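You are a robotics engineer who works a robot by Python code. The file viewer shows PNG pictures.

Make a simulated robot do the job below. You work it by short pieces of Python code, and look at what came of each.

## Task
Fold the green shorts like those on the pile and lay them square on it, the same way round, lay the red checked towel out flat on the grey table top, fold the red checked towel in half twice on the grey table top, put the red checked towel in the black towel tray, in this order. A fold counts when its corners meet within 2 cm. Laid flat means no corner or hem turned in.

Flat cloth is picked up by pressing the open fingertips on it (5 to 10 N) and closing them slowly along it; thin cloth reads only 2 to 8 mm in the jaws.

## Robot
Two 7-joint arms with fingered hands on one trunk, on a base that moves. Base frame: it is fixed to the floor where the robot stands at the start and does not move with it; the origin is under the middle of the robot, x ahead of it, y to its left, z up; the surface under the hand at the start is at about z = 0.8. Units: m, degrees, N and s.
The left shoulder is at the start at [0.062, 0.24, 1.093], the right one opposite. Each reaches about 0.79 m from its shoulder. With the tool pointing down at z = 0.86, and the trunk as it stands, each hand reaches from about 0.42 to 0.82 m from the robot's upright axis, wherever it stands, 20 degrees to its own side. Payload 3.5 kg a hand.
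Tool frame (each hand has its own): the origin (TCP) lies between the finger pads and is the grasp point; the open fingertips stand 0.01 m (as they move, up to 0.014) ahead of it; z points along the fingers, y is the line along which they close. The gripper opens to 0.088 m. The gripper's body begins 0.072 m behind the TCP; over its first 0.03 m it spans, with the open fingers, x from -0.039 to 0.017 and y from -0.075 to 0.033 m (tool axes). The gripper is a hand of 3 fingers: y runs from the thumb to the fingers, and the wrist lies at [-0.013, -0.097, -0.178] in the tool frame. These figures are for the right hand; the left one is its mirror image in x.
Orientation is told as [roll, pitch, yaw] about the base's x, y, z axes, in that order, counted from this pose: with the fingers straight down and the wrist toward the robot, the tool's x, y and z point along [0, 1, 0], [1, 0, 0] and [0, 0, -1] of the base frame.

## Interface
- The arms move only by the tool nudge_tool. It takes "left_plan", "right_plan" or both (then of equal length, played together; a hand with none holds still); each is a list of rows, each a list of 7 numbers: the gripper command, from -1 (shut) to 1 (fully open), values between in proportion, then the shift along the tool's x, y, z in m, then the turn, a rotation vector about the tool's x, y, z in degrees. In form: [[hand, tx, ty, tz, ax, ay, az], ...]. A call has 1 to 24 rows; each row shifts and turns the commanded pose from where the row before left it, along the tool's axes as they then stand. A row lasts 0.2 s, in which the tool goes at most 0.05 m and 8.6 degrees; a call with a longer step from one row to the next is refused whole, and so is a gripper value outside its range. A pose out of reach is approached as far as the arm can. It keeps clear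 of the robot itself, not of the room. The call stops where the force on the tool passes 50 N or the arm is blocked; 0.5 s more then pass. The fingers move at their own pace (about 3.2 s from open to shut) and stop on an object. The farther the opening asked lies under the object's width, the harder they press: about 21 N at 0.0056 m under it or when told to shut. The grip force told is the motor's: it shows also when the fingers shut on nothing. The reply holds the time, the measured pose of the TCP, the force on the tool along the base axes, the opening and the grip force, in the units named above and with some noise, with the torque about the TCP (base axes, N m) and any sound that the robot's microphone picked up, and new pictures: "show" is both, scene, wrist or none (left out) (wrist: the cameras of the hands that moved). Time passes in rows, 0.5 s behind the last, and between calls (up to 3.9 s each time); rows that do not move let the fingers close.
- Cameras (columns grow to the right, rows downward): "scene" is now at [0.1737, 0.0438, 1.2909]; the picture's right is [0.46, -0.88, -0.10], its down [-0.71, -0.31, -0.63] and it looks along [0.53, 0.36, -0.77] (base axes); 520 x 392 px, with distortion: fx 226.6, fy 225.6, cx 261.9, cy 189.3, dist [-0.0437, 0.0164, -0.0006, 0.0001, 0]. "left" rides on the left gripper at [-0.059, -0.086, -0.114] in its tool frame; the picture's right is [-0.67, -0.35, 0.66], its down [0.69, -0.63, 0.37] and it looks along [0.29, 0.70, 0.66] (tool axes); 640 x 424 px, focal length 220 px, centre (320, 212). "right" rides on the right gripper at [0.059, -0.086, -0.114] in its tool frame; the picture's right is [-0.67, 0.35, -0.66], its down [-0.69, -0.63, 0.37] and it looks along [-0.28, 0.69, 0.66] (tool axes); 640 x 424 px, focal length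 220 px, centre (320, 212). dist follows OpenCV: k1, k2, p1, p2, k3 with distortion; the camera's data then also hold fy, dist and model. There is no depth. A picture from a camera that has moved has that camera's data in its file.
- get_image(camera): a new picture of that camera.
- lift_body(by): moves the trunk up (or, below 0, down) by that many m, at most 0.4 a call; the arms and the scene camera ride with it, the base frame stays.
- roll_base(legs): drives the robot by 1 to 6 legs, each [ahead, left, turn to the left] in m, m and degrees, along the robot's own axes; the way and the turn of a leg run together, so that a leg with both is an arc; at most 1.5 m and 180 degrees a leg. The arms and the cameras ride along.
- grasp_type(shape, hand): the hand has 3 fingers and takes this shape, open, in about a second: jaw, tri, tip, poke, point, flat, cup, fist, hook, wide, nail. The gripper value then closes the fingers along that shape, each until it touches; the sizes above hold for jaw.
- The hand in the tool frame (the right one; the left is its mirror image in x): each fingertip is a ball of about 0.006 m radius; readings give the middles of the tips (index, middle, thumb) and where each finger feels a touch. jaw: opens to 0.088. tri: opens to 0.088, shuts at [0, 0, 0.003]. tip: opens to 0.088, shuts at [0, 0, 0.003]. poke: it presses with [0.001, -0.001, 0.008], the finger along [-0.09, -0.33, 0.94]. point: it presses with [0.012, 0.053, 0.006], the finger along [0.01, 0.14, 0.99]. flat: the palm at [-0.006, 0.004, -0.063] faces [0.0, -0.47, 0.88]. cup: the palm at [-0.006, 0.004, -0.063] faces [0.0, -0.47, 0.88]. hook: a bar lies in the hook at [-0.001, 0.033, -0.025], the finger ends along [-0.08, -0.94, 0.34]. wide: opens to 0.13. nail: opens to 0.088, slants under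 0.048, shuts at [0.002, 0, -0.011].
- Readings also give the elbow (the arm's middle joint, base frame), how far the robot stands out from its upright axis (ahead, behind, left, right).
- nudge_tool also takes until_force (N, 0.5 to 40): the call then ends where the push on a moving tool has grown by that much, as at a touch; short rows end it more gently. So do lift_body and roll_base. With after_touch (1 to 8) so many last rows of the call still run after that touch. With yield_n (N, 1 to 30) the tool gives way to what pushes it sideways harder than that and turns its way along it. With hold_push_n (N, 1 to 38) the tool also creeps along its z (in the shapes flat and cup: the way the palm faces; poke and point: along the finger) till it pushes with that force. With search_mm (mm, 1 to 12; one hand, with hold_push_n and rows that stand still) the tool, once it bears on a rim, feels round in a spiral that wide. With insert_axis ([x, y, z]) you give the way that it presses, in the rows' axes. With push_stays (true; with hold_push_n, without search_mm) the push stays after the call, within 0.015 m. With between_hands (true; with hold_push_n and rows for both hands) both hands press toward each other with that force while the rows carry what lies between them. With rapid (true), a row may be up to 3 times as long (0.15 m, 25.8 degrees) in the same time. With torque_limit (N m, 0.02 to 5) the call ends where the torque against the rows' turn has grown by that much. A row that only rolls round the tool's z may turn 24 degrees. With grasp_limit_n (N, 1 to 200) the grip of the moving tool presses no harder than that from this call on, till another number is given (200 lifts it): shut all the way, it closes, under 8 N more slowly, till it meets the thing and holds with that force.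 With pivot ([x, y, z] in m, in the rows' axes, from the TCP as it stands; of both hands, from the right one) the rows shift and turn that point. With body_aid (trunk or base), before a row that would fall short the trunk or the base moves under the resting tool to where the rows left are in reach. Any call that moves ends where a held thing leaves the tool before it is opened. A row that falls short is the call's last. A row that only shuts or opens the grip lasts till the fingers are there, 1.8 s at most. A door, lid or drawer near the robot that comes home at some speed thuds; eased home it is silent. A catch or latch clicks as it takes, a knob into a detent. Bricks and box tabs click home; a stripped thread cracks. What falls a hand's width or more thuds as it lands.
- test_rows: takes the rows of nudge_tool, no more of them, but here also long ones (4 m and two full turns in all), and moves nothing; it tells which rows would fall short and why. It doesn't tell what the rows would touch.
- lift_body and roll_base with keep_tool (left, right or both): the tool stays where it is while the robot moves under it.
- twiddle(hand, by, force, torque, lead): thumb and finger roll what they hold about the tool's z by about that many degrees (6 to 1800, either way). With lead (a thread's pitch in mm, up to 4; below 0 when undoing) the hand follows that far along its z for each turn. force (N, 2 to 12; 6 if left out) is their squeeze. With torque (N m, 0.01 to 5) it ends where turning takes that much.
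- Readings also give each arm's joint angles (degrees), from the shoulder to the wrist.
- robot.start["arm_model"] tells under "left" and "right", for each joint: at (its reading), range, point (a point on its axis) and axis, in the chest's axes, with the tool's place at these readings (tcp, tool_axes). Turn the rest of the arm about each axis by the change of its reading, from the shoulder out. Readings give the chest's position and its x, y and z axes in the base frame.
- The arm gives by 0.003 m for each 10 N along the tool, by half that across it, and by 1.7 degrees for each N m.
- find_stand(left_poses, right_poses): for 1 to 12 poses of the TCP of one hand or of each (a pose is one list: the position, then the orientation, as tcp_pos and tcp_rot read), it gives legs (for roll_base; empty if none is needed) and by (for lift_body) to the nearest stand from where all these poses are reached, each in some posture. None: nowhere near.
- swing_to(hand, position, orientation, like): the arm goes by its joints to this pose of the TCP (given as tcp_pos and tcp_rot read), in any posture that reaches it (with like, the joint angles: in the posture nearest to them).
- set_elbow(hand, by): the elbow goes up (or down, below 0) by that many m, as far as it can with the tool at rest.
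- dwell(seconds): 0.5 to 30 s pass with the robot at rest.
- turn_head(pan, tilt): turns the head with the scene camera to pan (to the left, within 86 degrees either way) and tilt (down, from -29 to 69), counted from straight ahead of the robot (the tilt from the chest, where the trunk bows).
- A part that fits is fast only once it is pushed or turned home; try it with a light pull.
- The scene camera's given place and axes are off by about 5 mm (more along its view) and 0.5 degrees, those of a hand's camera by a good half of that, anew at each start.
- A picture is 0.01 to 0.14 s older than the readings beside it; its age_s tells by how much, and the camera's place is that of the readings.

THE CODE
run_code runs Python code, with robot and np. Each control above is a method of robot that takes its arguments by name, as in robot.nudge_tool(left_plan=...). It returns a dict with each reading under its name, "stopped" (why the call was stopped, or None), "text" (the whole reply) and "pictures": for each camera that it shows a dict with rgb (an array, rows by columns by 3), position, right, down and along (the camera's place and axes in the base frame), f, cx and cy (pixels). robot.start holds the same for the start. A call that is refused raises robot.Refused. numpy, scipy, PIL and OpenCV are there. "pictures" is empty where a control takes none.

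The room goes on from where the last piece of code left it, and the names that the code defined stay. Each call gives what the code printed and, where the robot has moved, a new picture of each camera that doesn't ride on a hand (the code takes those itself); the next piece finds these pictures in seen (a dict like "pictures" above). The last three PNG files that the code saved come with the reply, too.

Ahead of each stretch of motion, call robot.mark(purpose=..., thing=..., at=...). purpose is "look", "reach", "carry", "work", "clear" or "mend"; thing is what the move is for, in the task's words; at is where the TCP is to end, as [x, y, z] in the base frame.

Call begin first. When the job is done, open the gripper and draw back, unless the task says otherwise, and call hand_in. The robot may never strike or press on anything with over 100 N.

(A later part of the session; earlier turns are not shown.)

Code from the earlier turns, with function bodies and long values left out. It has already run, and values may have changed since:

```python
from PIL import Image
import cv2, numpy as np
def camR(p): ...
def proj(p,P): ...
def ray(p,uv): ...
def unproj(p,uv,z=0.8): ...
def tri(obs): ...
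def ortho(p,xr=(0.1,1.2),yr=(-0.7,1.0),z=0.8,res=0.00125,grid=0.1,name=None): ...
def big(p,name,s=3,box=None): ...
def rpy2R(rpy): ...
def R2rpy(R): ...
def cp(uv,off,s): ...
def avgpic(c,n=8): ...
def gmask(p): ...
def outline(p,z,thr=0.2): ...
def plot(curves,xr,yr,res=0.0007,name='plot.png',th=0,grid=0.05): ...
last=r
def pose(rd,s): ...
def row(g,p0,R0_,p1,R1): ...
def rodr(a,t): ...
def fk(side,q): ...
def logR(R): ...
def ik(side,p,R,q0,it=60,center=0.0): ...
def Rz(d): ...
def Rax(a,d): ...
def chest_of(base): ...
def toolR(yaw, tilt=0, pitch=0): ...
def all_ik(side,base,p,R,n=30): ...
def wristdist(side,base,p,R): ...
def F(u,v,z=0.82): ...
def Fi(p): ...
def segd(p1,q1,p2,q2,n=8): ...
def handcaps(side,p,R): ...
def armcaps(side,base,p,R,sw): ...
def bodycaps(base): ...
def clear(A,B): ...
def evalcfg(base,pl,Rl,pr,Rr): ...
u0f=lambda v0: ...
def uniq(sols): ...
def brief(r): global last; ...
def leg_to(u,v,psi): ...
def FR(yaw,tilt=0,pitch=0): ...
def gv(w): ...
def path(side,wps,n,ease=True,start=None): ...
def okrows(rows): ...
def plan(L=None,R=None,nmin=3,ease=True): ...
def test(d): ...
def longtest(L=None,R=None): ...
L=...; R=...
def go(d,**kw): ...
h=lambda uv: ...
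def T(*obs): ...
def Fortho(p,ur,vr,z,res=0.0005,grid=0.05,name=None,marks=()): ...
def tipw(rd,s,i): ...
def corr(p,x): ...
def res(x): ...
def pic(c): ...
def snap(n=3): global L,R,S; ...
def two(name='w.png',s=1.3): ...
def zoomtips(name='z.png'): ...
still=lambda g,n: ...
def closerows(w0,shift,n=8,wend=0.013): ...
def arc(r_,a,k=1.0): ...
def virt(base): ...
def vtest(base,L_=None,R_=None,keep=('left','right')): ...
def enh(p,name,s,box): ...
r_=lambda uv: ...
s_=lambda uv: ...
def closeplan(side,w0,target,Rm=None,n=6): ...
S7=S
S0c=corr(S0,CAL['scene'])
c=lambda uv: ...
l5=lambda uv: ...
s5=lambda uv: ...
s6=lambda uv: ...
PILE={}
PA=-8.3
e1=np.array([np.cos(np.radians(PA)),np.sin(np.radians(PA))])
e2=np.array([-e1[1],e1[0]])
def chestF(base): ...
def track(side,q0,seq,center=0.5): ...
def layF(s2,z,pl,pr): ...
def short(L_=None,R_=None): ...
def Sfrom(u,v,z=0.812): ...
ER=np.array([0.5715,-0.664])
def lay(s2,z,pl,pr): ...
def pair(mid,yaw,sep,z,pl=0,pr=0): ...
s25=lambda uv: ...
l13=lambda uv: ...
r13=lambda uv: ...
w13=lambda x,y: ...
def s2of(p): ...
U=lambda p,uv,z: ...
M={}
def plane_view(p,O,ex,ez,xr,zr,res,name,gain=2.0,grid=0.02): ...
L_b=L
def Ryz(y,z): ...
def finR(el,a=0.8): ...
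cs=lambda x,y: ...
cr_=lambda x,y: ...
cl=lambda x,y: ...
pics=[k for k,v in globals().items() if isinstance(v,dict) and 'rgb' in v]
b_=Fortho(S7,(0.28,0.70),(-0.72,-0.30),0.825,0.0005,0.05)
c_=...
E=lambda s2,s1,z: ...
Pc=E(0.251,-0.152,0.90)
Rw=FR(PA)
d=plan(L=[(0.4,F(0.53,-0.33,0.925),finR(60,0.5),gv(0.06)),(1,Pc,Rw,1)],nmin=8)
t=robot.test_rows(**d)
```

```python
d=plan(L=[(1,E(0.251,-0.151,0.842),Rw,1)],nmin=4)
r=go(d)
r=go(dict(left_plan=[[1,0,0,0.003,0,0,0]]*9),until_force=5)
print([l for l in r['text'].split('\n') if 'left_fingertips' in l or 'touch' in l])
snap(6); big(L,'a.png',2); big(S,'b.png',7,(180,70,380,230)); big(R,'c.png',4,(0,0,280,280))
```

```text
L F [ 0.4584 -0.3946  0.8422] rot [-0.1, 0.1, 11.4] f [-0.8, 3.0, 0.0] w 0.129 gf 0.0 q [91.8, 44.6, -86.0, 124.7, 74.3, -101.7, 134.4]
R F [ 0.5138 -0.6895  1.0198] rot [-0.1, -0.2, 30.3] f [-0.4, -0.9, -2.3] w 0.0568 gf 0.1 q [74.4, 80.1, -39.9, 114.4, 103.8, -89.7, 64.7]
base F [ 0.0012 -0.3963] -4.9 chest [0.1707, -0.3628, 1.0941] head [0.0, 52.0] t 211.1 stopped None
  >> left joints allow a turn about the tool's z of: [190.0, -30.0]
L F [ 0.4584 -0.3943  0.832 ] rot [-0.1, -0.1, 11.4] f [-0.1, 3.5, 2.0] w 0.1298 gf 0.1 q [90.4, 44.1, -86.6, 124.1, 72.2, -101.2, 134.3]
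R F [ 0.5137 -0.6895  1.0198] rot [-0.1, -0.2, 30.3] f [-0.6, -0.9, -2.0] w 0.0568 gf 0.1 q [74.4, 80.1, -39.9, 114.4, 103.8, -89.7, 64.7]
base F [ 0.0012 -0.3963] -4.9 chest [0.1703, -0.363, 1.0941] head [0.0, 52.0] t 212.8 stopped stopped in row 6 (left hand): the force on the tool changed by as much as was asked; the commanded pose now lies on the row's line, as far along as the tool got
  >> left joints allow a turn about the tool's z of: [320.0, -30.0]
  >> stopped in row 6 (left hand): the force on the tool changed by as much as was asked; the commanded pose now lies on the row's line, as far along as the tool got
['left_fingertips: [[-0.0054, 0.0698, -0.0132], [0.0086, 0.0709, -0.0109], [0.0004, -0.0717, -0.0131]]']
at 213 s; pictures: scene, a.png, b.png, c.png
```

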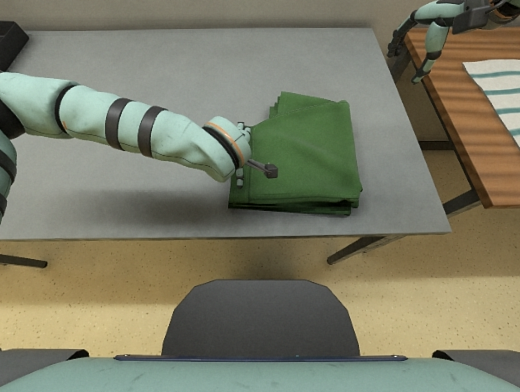

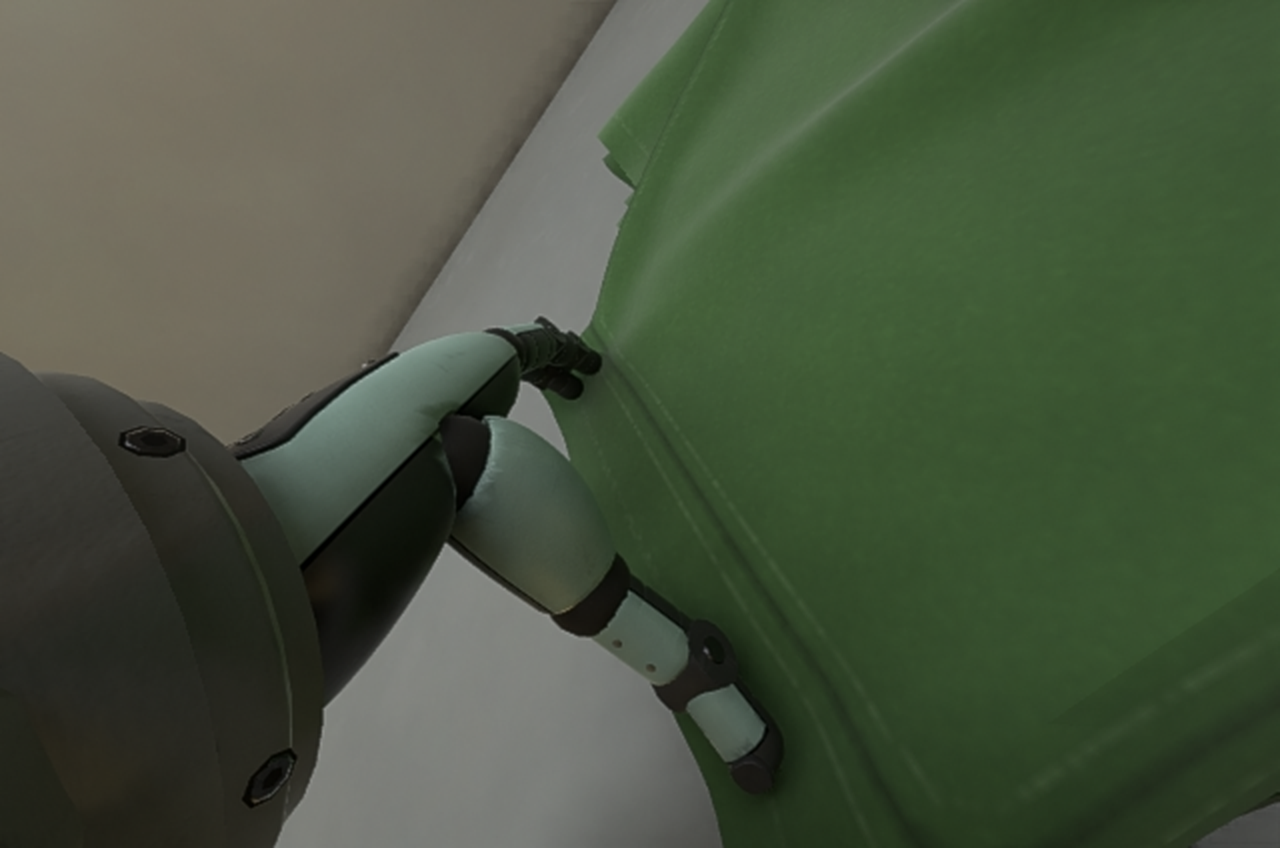

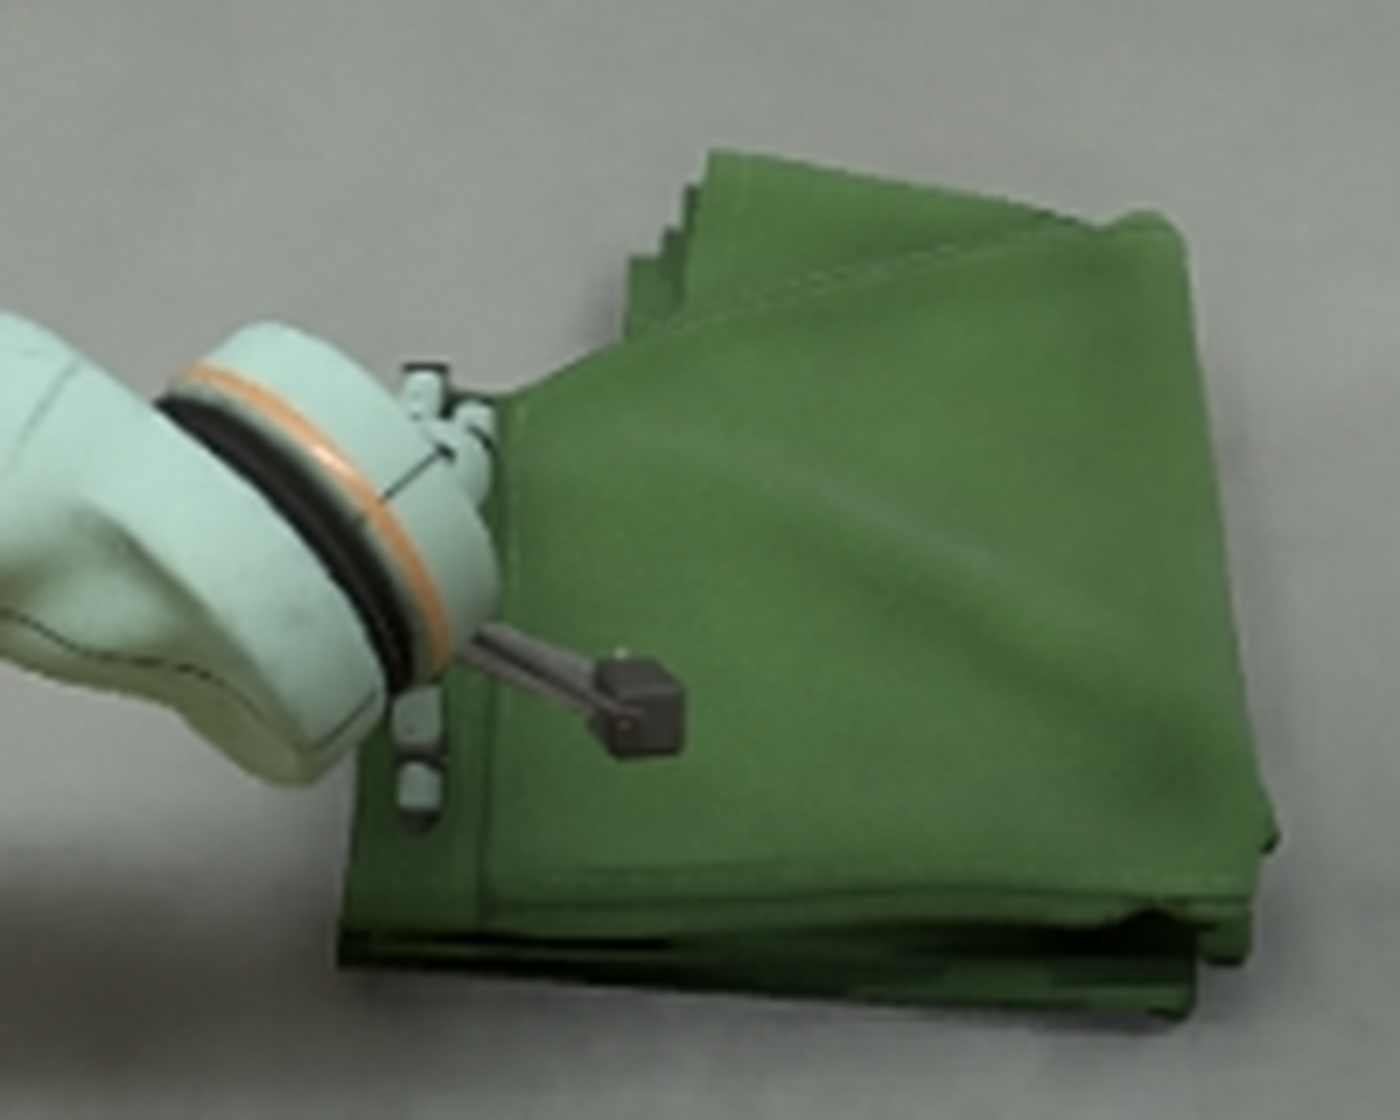

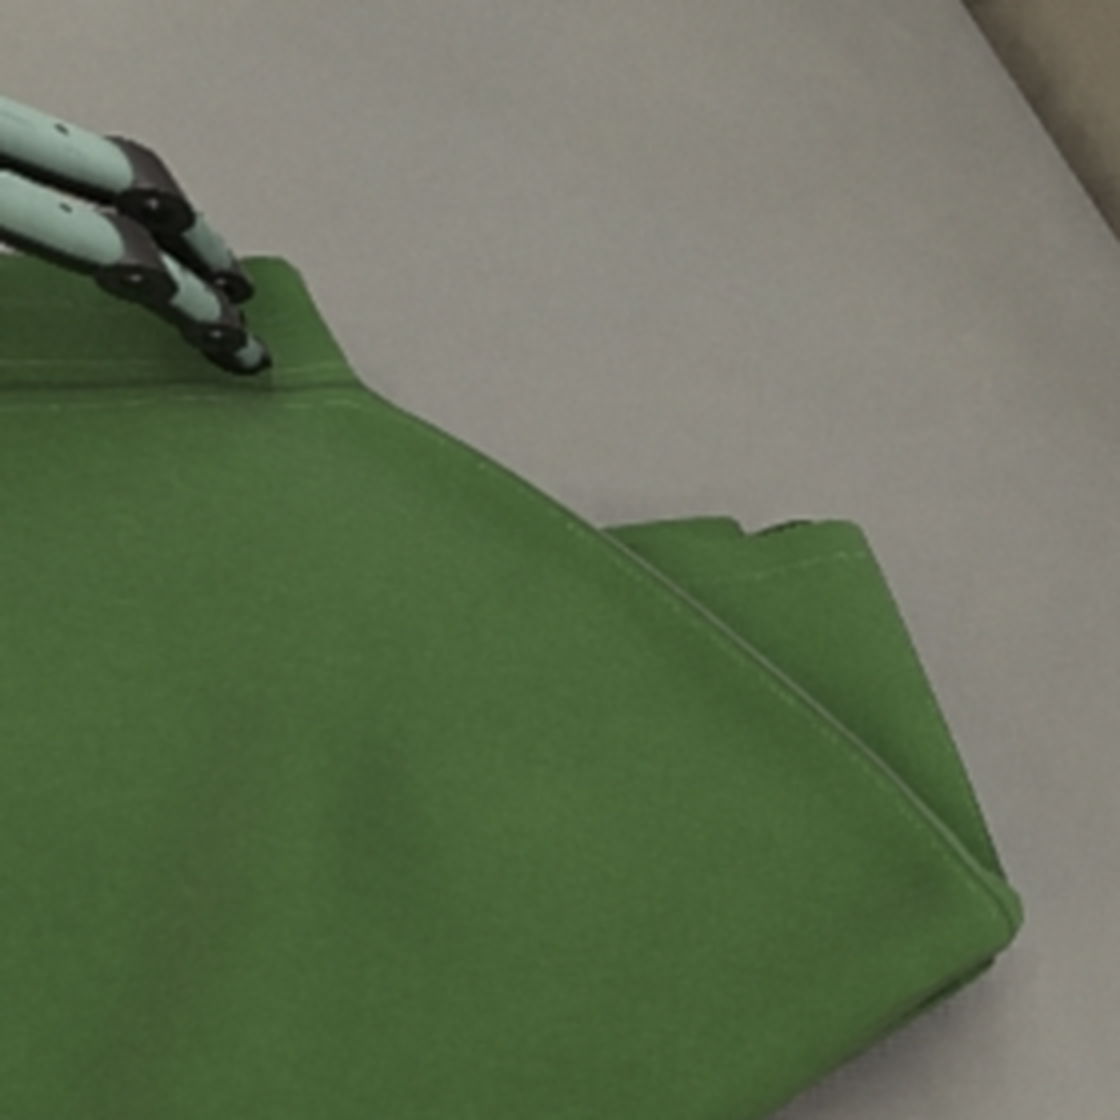

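```python
r=go(dict(left_plan=still(1,2)+[[1,-0.0033,0,0,0,0,0]]*4),hold_push_n=5)
print([l for l in r['text'].split('\n') if 'left_fingertips' in l or 'touch' in l])
snap(6); big(L,'a.png',2); big(S,'b.png',7,(180,70,380,230)); big(R,'c.png',4,(0,0,280,280))
```

```text
L F [ 0.4568 -0.4056  0.8305] rot [-0.1, -0.1, 11.5] f [0.0, 8.8, 4.7] w 0.13 gf 0.1 q [90.8, 41.6, -86.6, 122.5, 72.9, -102.3, 135.4]
R F [ 0.5135 -0.6889  1.0202] rot [-0.2, -0.2, 30.3] f [-0.5, -0.9, -1.9] w 0.0568 gf 0.1 q [74.4, 80.0, -39.9, 114.4, 103.8, -89.7, 64.7]
base F [ 0.0012 -0.3963] -4.9 chest [0.1699, -0.3625, 1.0942] head [0.0, 52.0] t 214.4 stopped None
  >> left joints allow a turn about the tool's z of: [320.0, -30.0]
['left_fingertips: [[-0.0044, 0.0701, -0.0122], [0.009, 0.0728, -0.012], [0.0003, -0.0717, -0.0129]]']
at 214 s; pictures: scene, a.png, b.png, c.png
```

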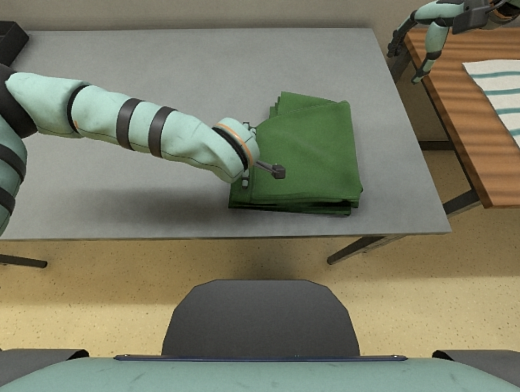

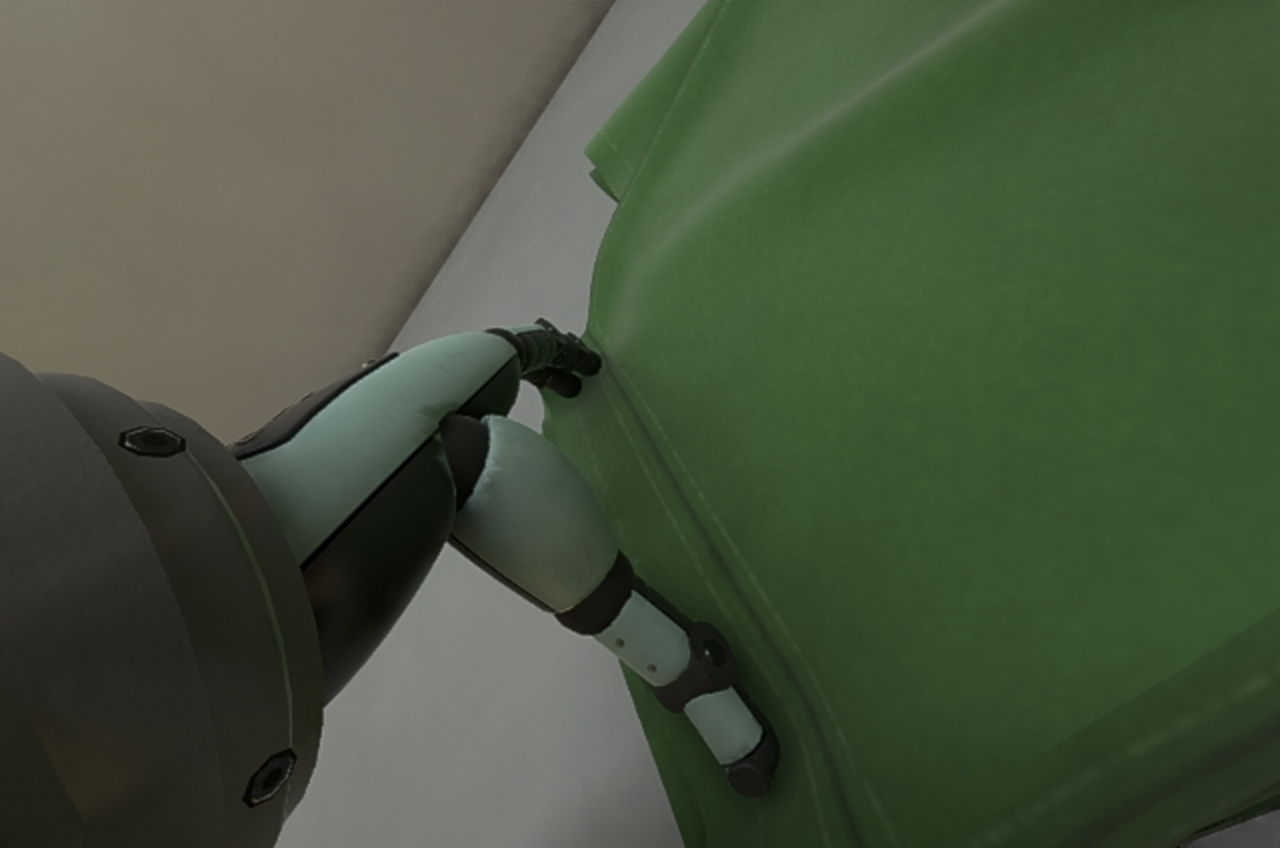

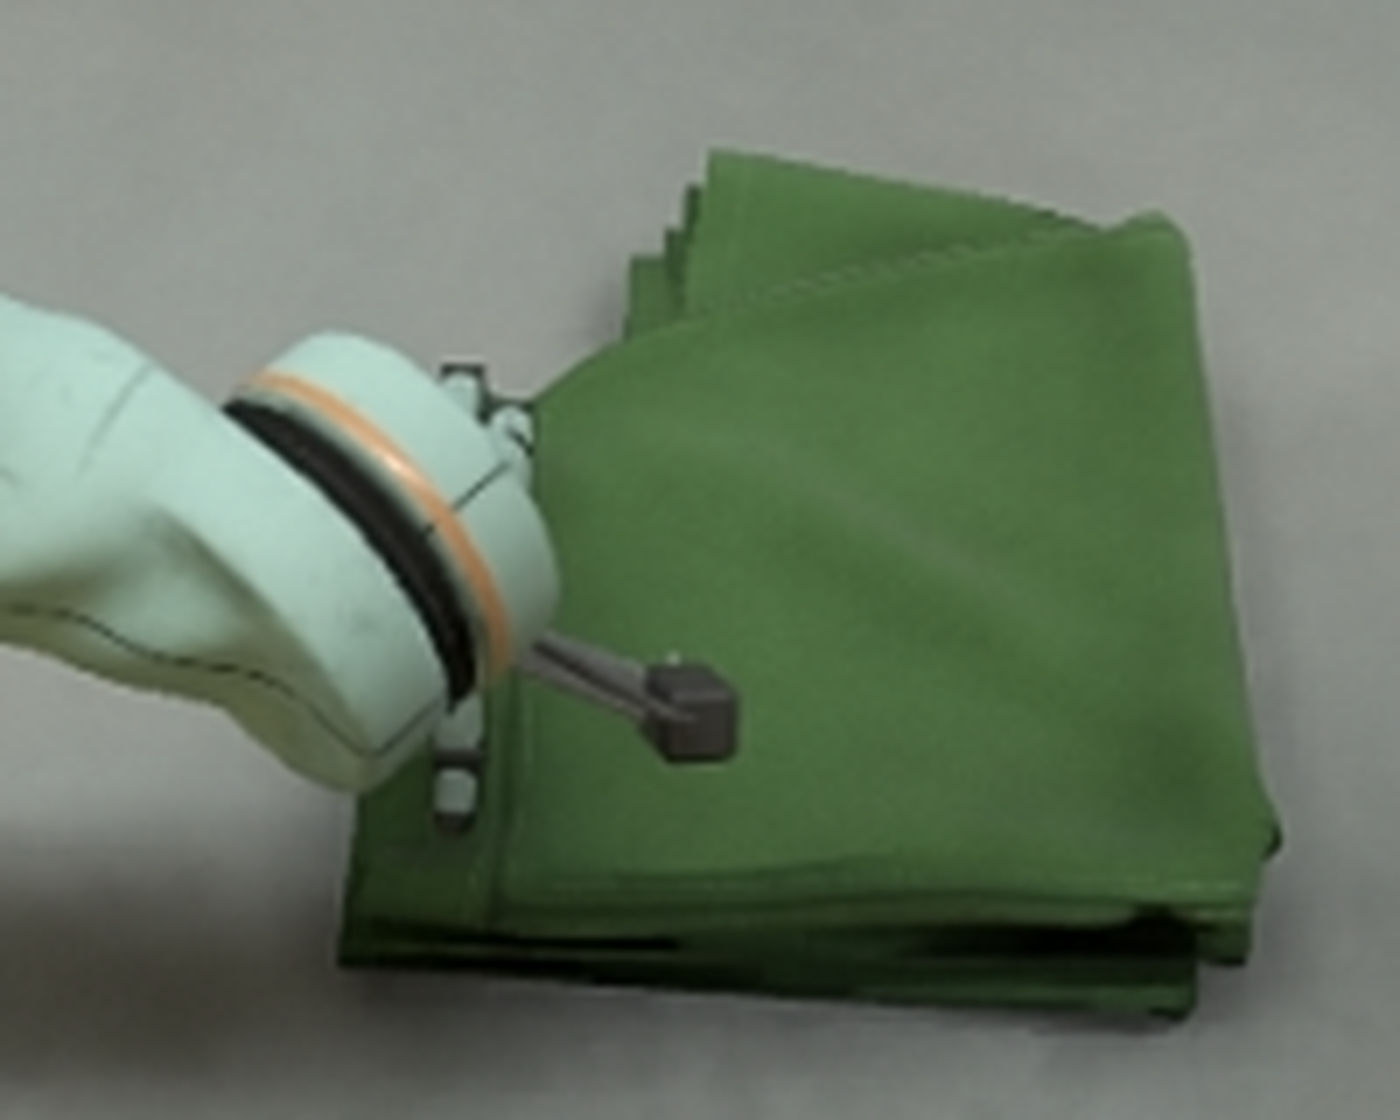

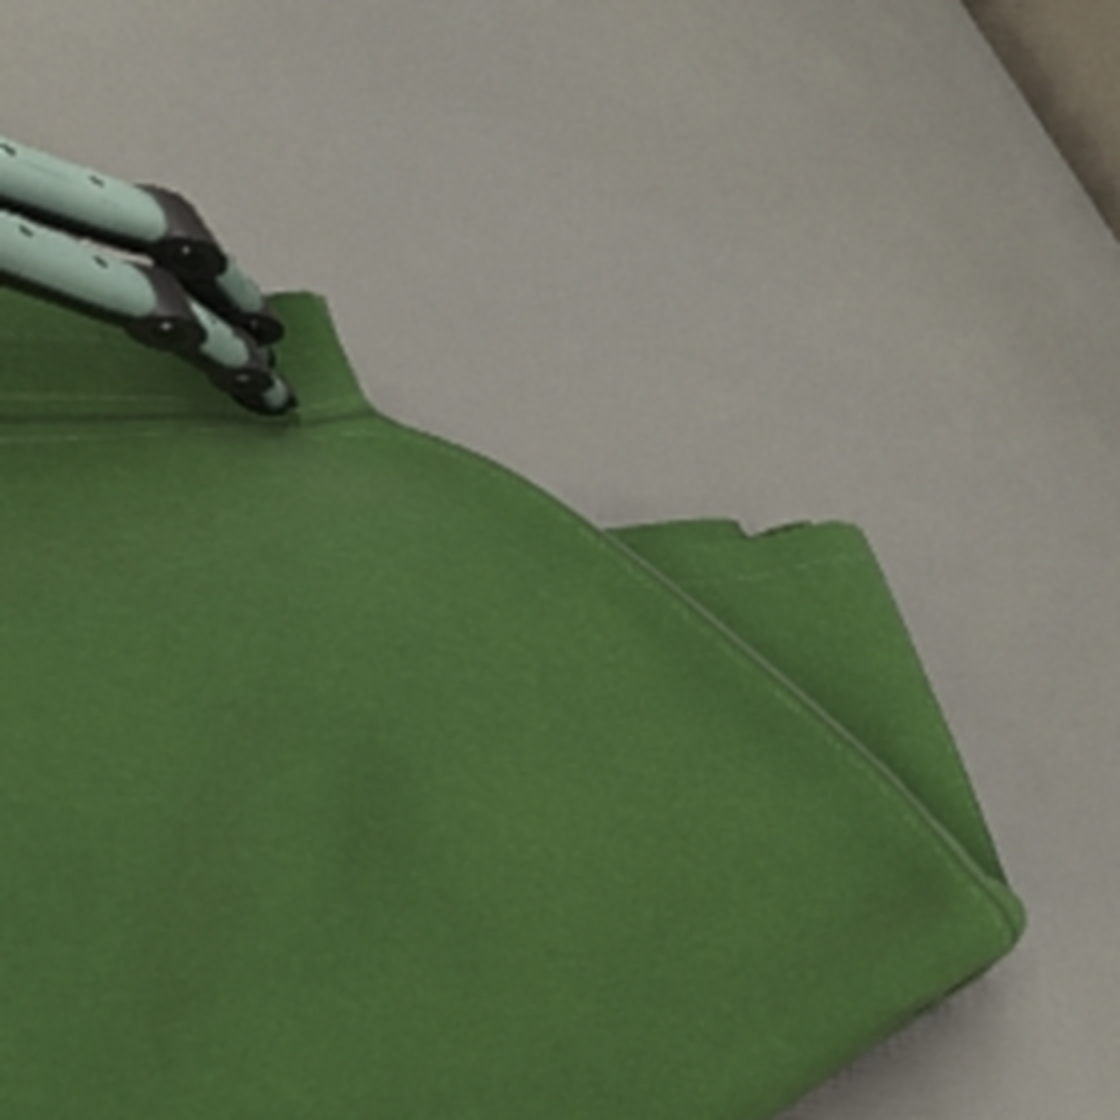

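```python
snap(14)
def gam(p,name,s,box,g=2.2,gm=0.8):
    im=p['rgb'][box[1]:box[3],box[0]:box[2]]/255.
    im=np.clip(255*g*im**gm*0.75,0,255).astype(np.uint8)
    Image.fromarray(im).resize((int(im.shape[1]*s),int(im.shape[0]*s)),Image.BICUBIC).save(name)
gam(L,'a.png',5,(240,140,460,424),2.6)
gam(S,'b.png',14,(220,165,290,220),2.4)
for k in ('waist_near','waist_far'): print((proj(L,F(*PILE[k]))-[240,140])*5)
for s1 in (-0.1,-0.15,-0.2,-0.22,-0.24): print(s1,((proj(L,E(0.264,s1,0.826))-[240,140])*5).round(),((proj(L,E(0.276,s1,0.830))-[240,140])*5).round())
```

```text
[ 811.9287 1871.3019]
[227.1934 321.5645]
-0.1 [265. 431.] [206. 469.]
-0.15 [354. 664.] [282. 708.]
-0.2 [ 493. 1025.] [ 399. 1079.]
-0.22 [ 572. 1232.] [ 467. 1291.]
-0.24 [ 674. 1497.] [ 553. 1563.]
at 214 s; pictures: a.png, b.png
```

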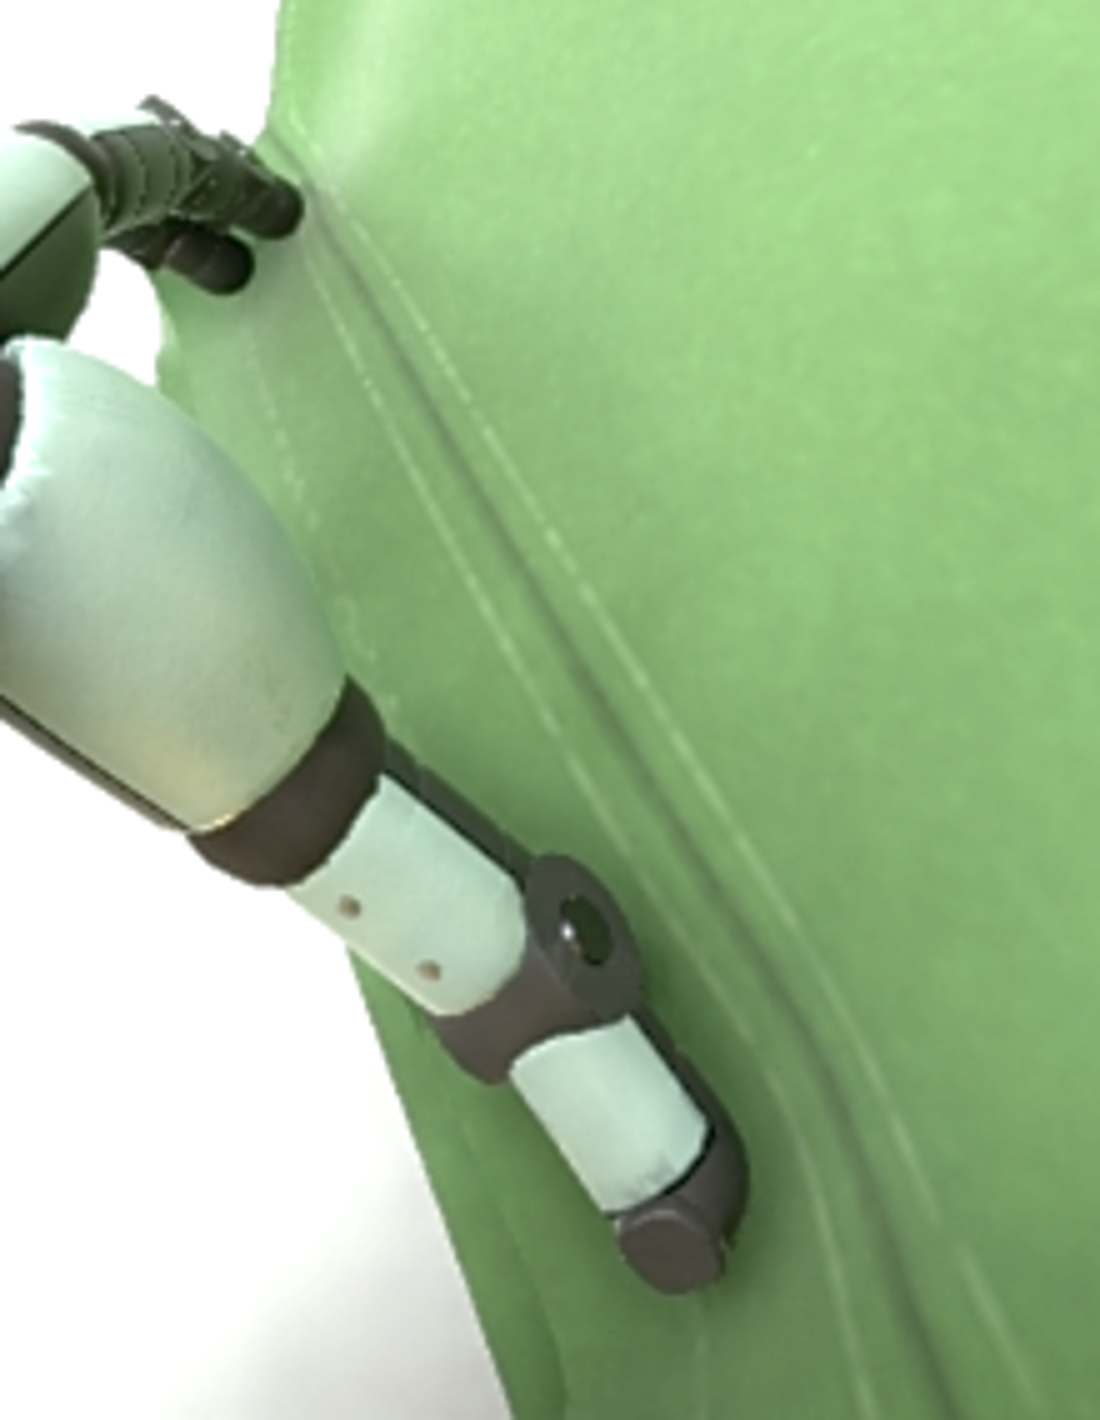

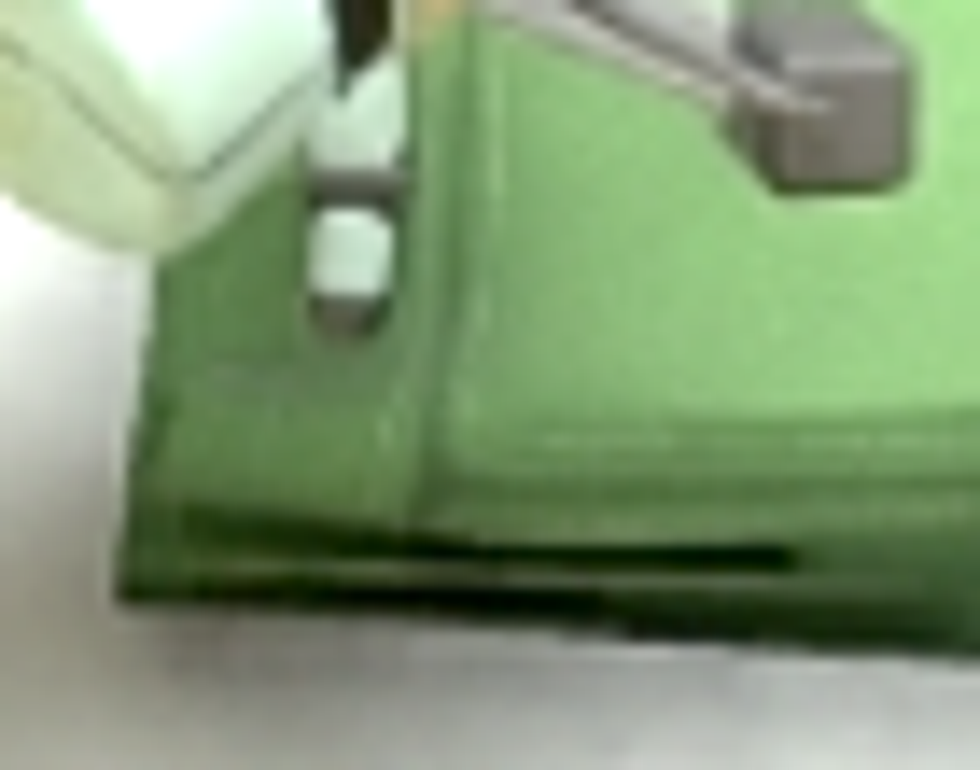

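```python
r=go(dict(left_plan=[[1,0.0042,0,0,0,0,0]]*4+still(1,1)),hold_push_n=5)
snap(6); gam(L,'a.png',3,(240,140,460,424),2.6)
p0,R0=pose(last,'left')
d=plan(L=[(0.3,p0+F(0,0,0.03),R0,1),(1,F(0.53,-0.30,0.92),finR(50,0.7),1)],nmin=8)
t=robot.test_rows(**d); print(len(d['left_plan']),t['text'].split('\n')[0:2])
if 'every row' in t['text']:
    r=go(d)
    r=robot.grasp_type(shape='jaw',hand='left'); brief(r)
    snap(10); big(L,'b.png',2.5,(160,60,640,424)); big(S,'c.png',7,(180,70,380,230))
```

```text
L F [ 0.4589 -0.3919  0.8299] rot [-0.1, -0.3, 11.2] f [1.1, -1.0, 6.4] w 0.1298 gf 0.0 q [89.7, 44.6, -86.5, 124.3, 71.2, -100.9, 133.8]
R F [ 0.5135 -0.6901  1.0197] rot [-0.1, -0.2, 30.3] f [-0.5, -0.3, -2.2] w 0.0568 gf 0.1 q [74.4, 80.0, -40.0, 114.3, 103.8, -89.8, 64.7]
base F [ 0.0012 -0.3964] -4.9 chest [0.1702, -0.3638, 1.0942] head [0.0, 52.0] t 215.9 stopped None
  >> left joints allow a turn about the tool's z of: [70.0, -30.0]
14 ['every row is in reach', 'left fingertips at the last pose, as now bent (base frame): [[0.655, -0.074, 0.882], [0.646, -0.068, 0.874], [0.551, -0.109, 0.971]]']
L F [ 0.5294 -0.2979  0.9183] rot [-44.3, 40.2, 20.6] f [-0.9, 1.6, -2.2] w 0.1296 gf 0.0 q [75.1, 71.5, -61.4, 102.4, 124.6, -67.2, 94.1]
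R F [ 0.5138 -0.6888  1.02  ] rot [-0.2, -0.2, 30.3] f [-0.3, -0.1, -2.4] w 0.0568 gf 0.0 q [74.4, 80.1, -39.9, 114.4, 103.8, -89.7, 64.7]
base F [ 0.0012 -0.3963] -4.9 chest [0.1704, -0.3622, 1.0941] head [0.0, 52.0] t 219.7 stopped None
  >> left joints allow a turn about the tool's z of: [110.0, -70.0]
L F [ 0.5294 -0.298   0.9182] rot [-44.2, 40.2, 20.6] f [-1.0, 1.4, -2.3] w 0.0836 gf 0.1 q [75.2, 71.5, -61.4, 102.4, 124.5, -67.2, 94.1]
R F [ 0.5139 -0.6887  1.02  ] rot [-0.2, -0.2, 30.3] f [-0.3, -0.1, -2.5] w 0.0568 gf 0.1 q [74.4, 80.1, -39.9, 114.4, 103.8, -89.7, 64.7]
base F [ 0.0012 -0.3963] -4.9 chest [0.1704, -0.3621, 1.0941] head [0.0, 52.0] t 220.6 stopped None
at 221 s; pictures: scene, a.png, b.png, c.png
```

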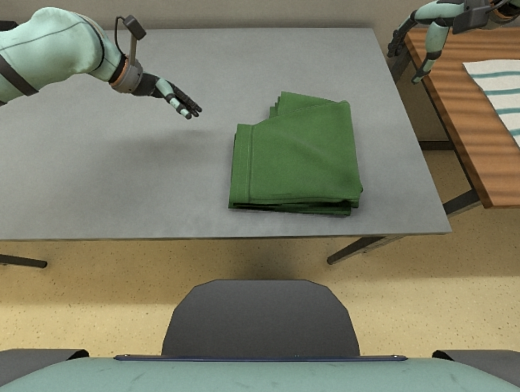

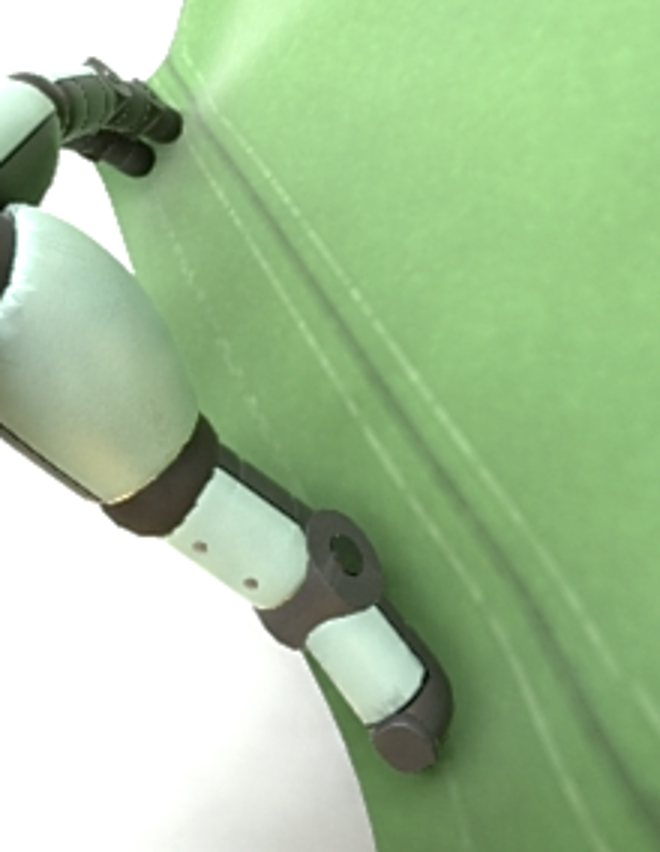

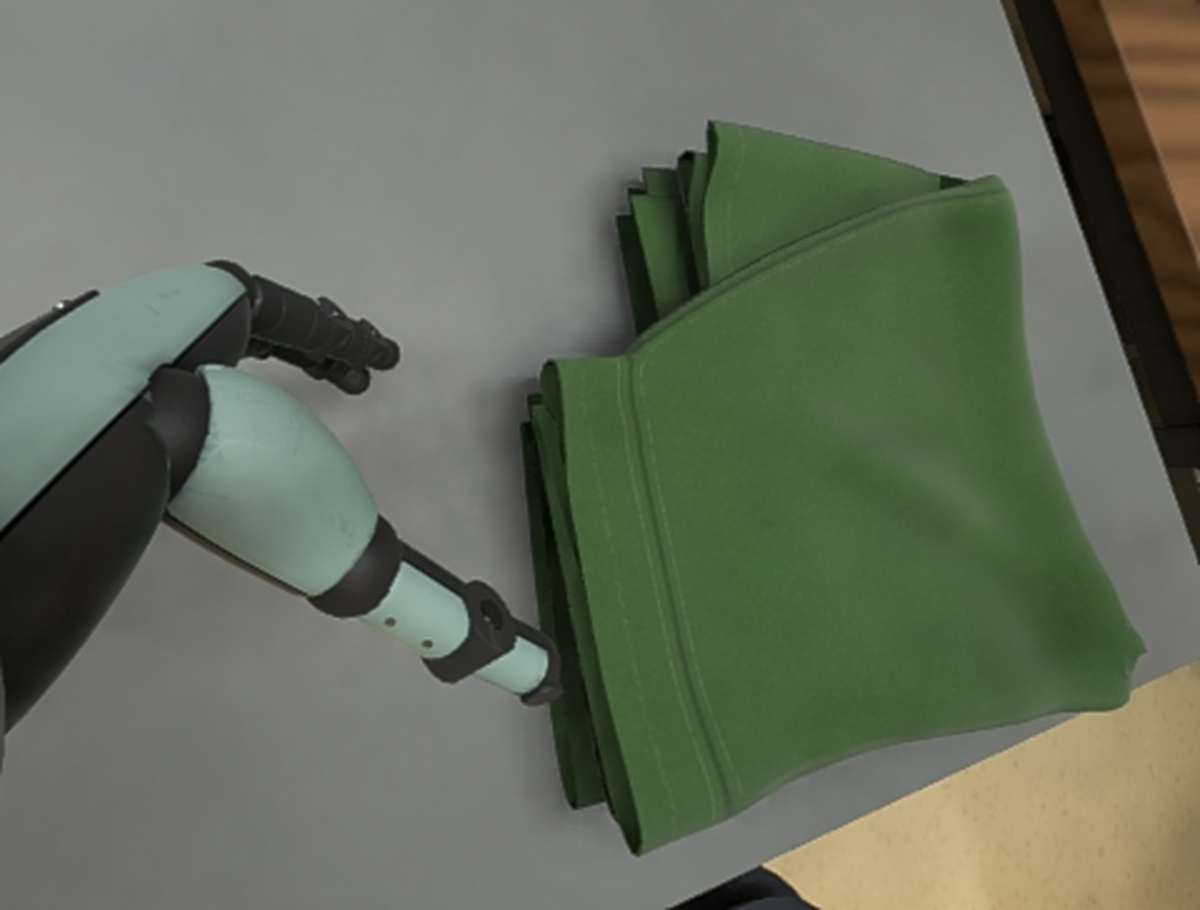

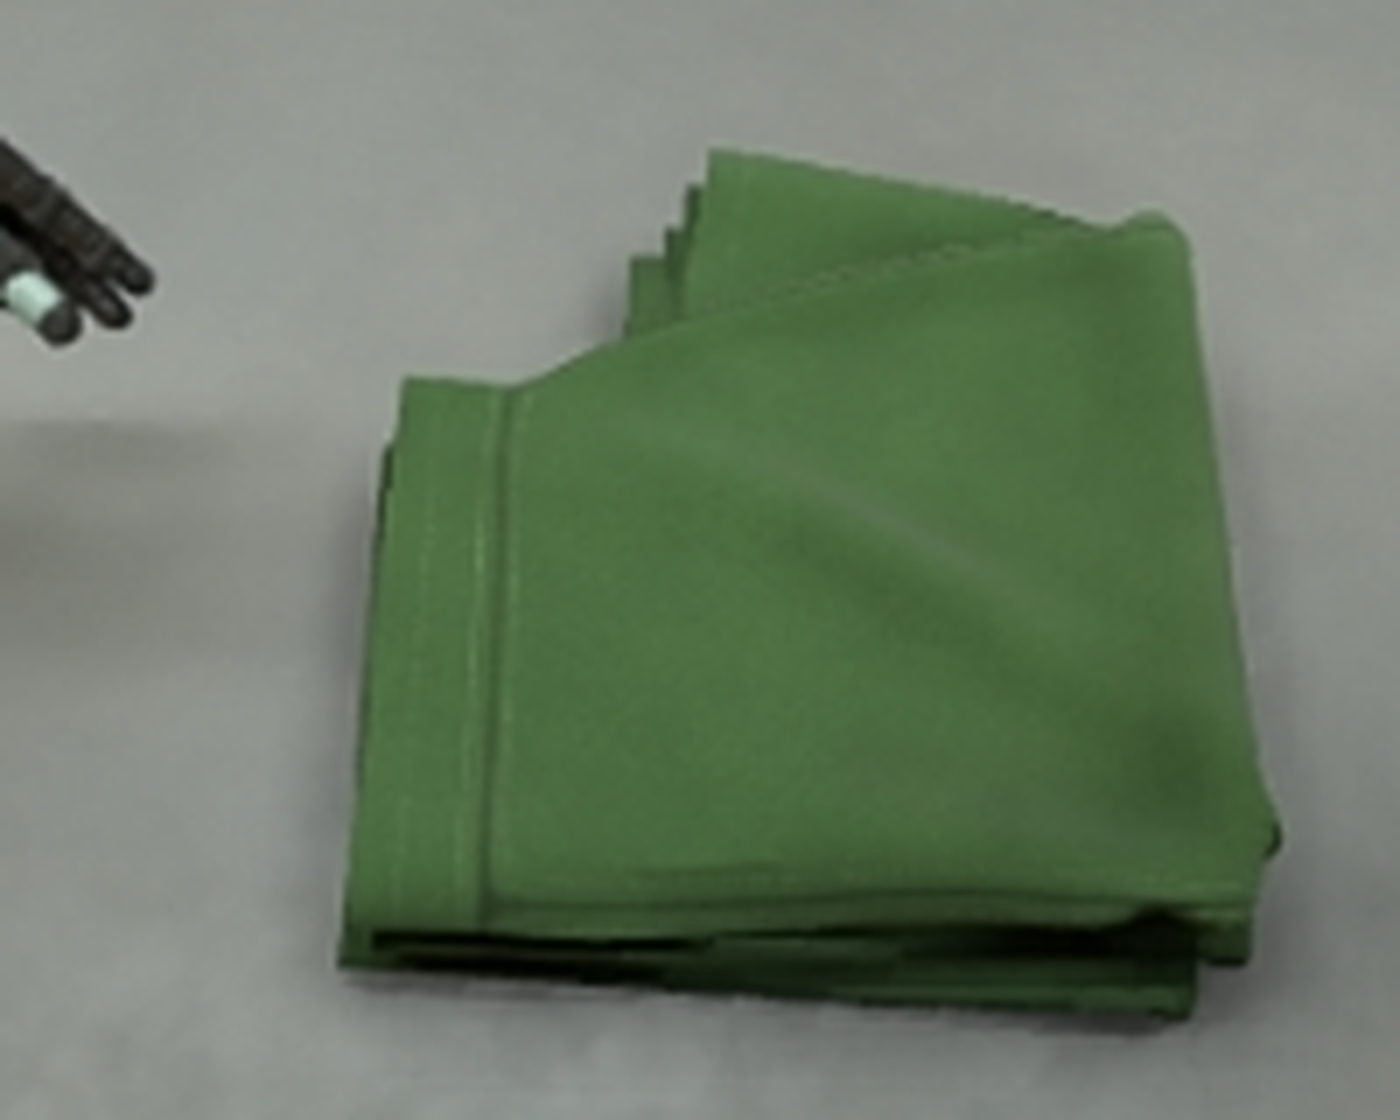

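```python
snap(12)
gam(L,'a.png',14,(350,190,430,260),2.2); big(R,'c.png',4,(0,0,280,280))
cs=lambda x,y:(S,cp((x,y),(180,70),7)); cr_=lambda x,y:(R,cp((x,y),(0,0),4)); cl=lambda x,y:(L,cp((x,y),(160,60),2.5))
X,e=T(cs(403,379),cl(550,360)); print('top',X,e,s2of(X))
X,e=T(cs(510,388),cl(630,355)); print('notch',X,e)
X,e=T(cs(345,915),cl(637,852)); print('near',X,e,s2of(X))
for nm,P in dict(wbot_old=M['wbot'],pile=PILE['waist_far'],w2=PILE['waist_2'],w3=PILE['waist_3']).items(): print(nm,(proj(L,F(*P))-[350,190])*14+6.5,(proj(S,F(*P))-[180,70])*7+3)
```

```text
top [ 0.5573 -0.3847  0.8451] [0.0005, 0.0005] (0.2743246948327494, -0.05436995314435118)
notch [ 0.5499 -0.4223  0.8469] [0.0017, 0.0017]
near [ 0.3566 -0.3606  0.8437] [0.0008, 0.0008] (0.26919997680841623, -0.25644676345461687)
wbot_old [346.6744 458.3718] [388.9574 439.6069]
pile [432.136  380.3276] [433.9028 445.9553]
w2 [303.591  406.1041] [427.5358 475.4759]
w3 [256.8753 527.174 ] [424.9071 516.6218]
at 221 s; pictures: a.png, c.png
```

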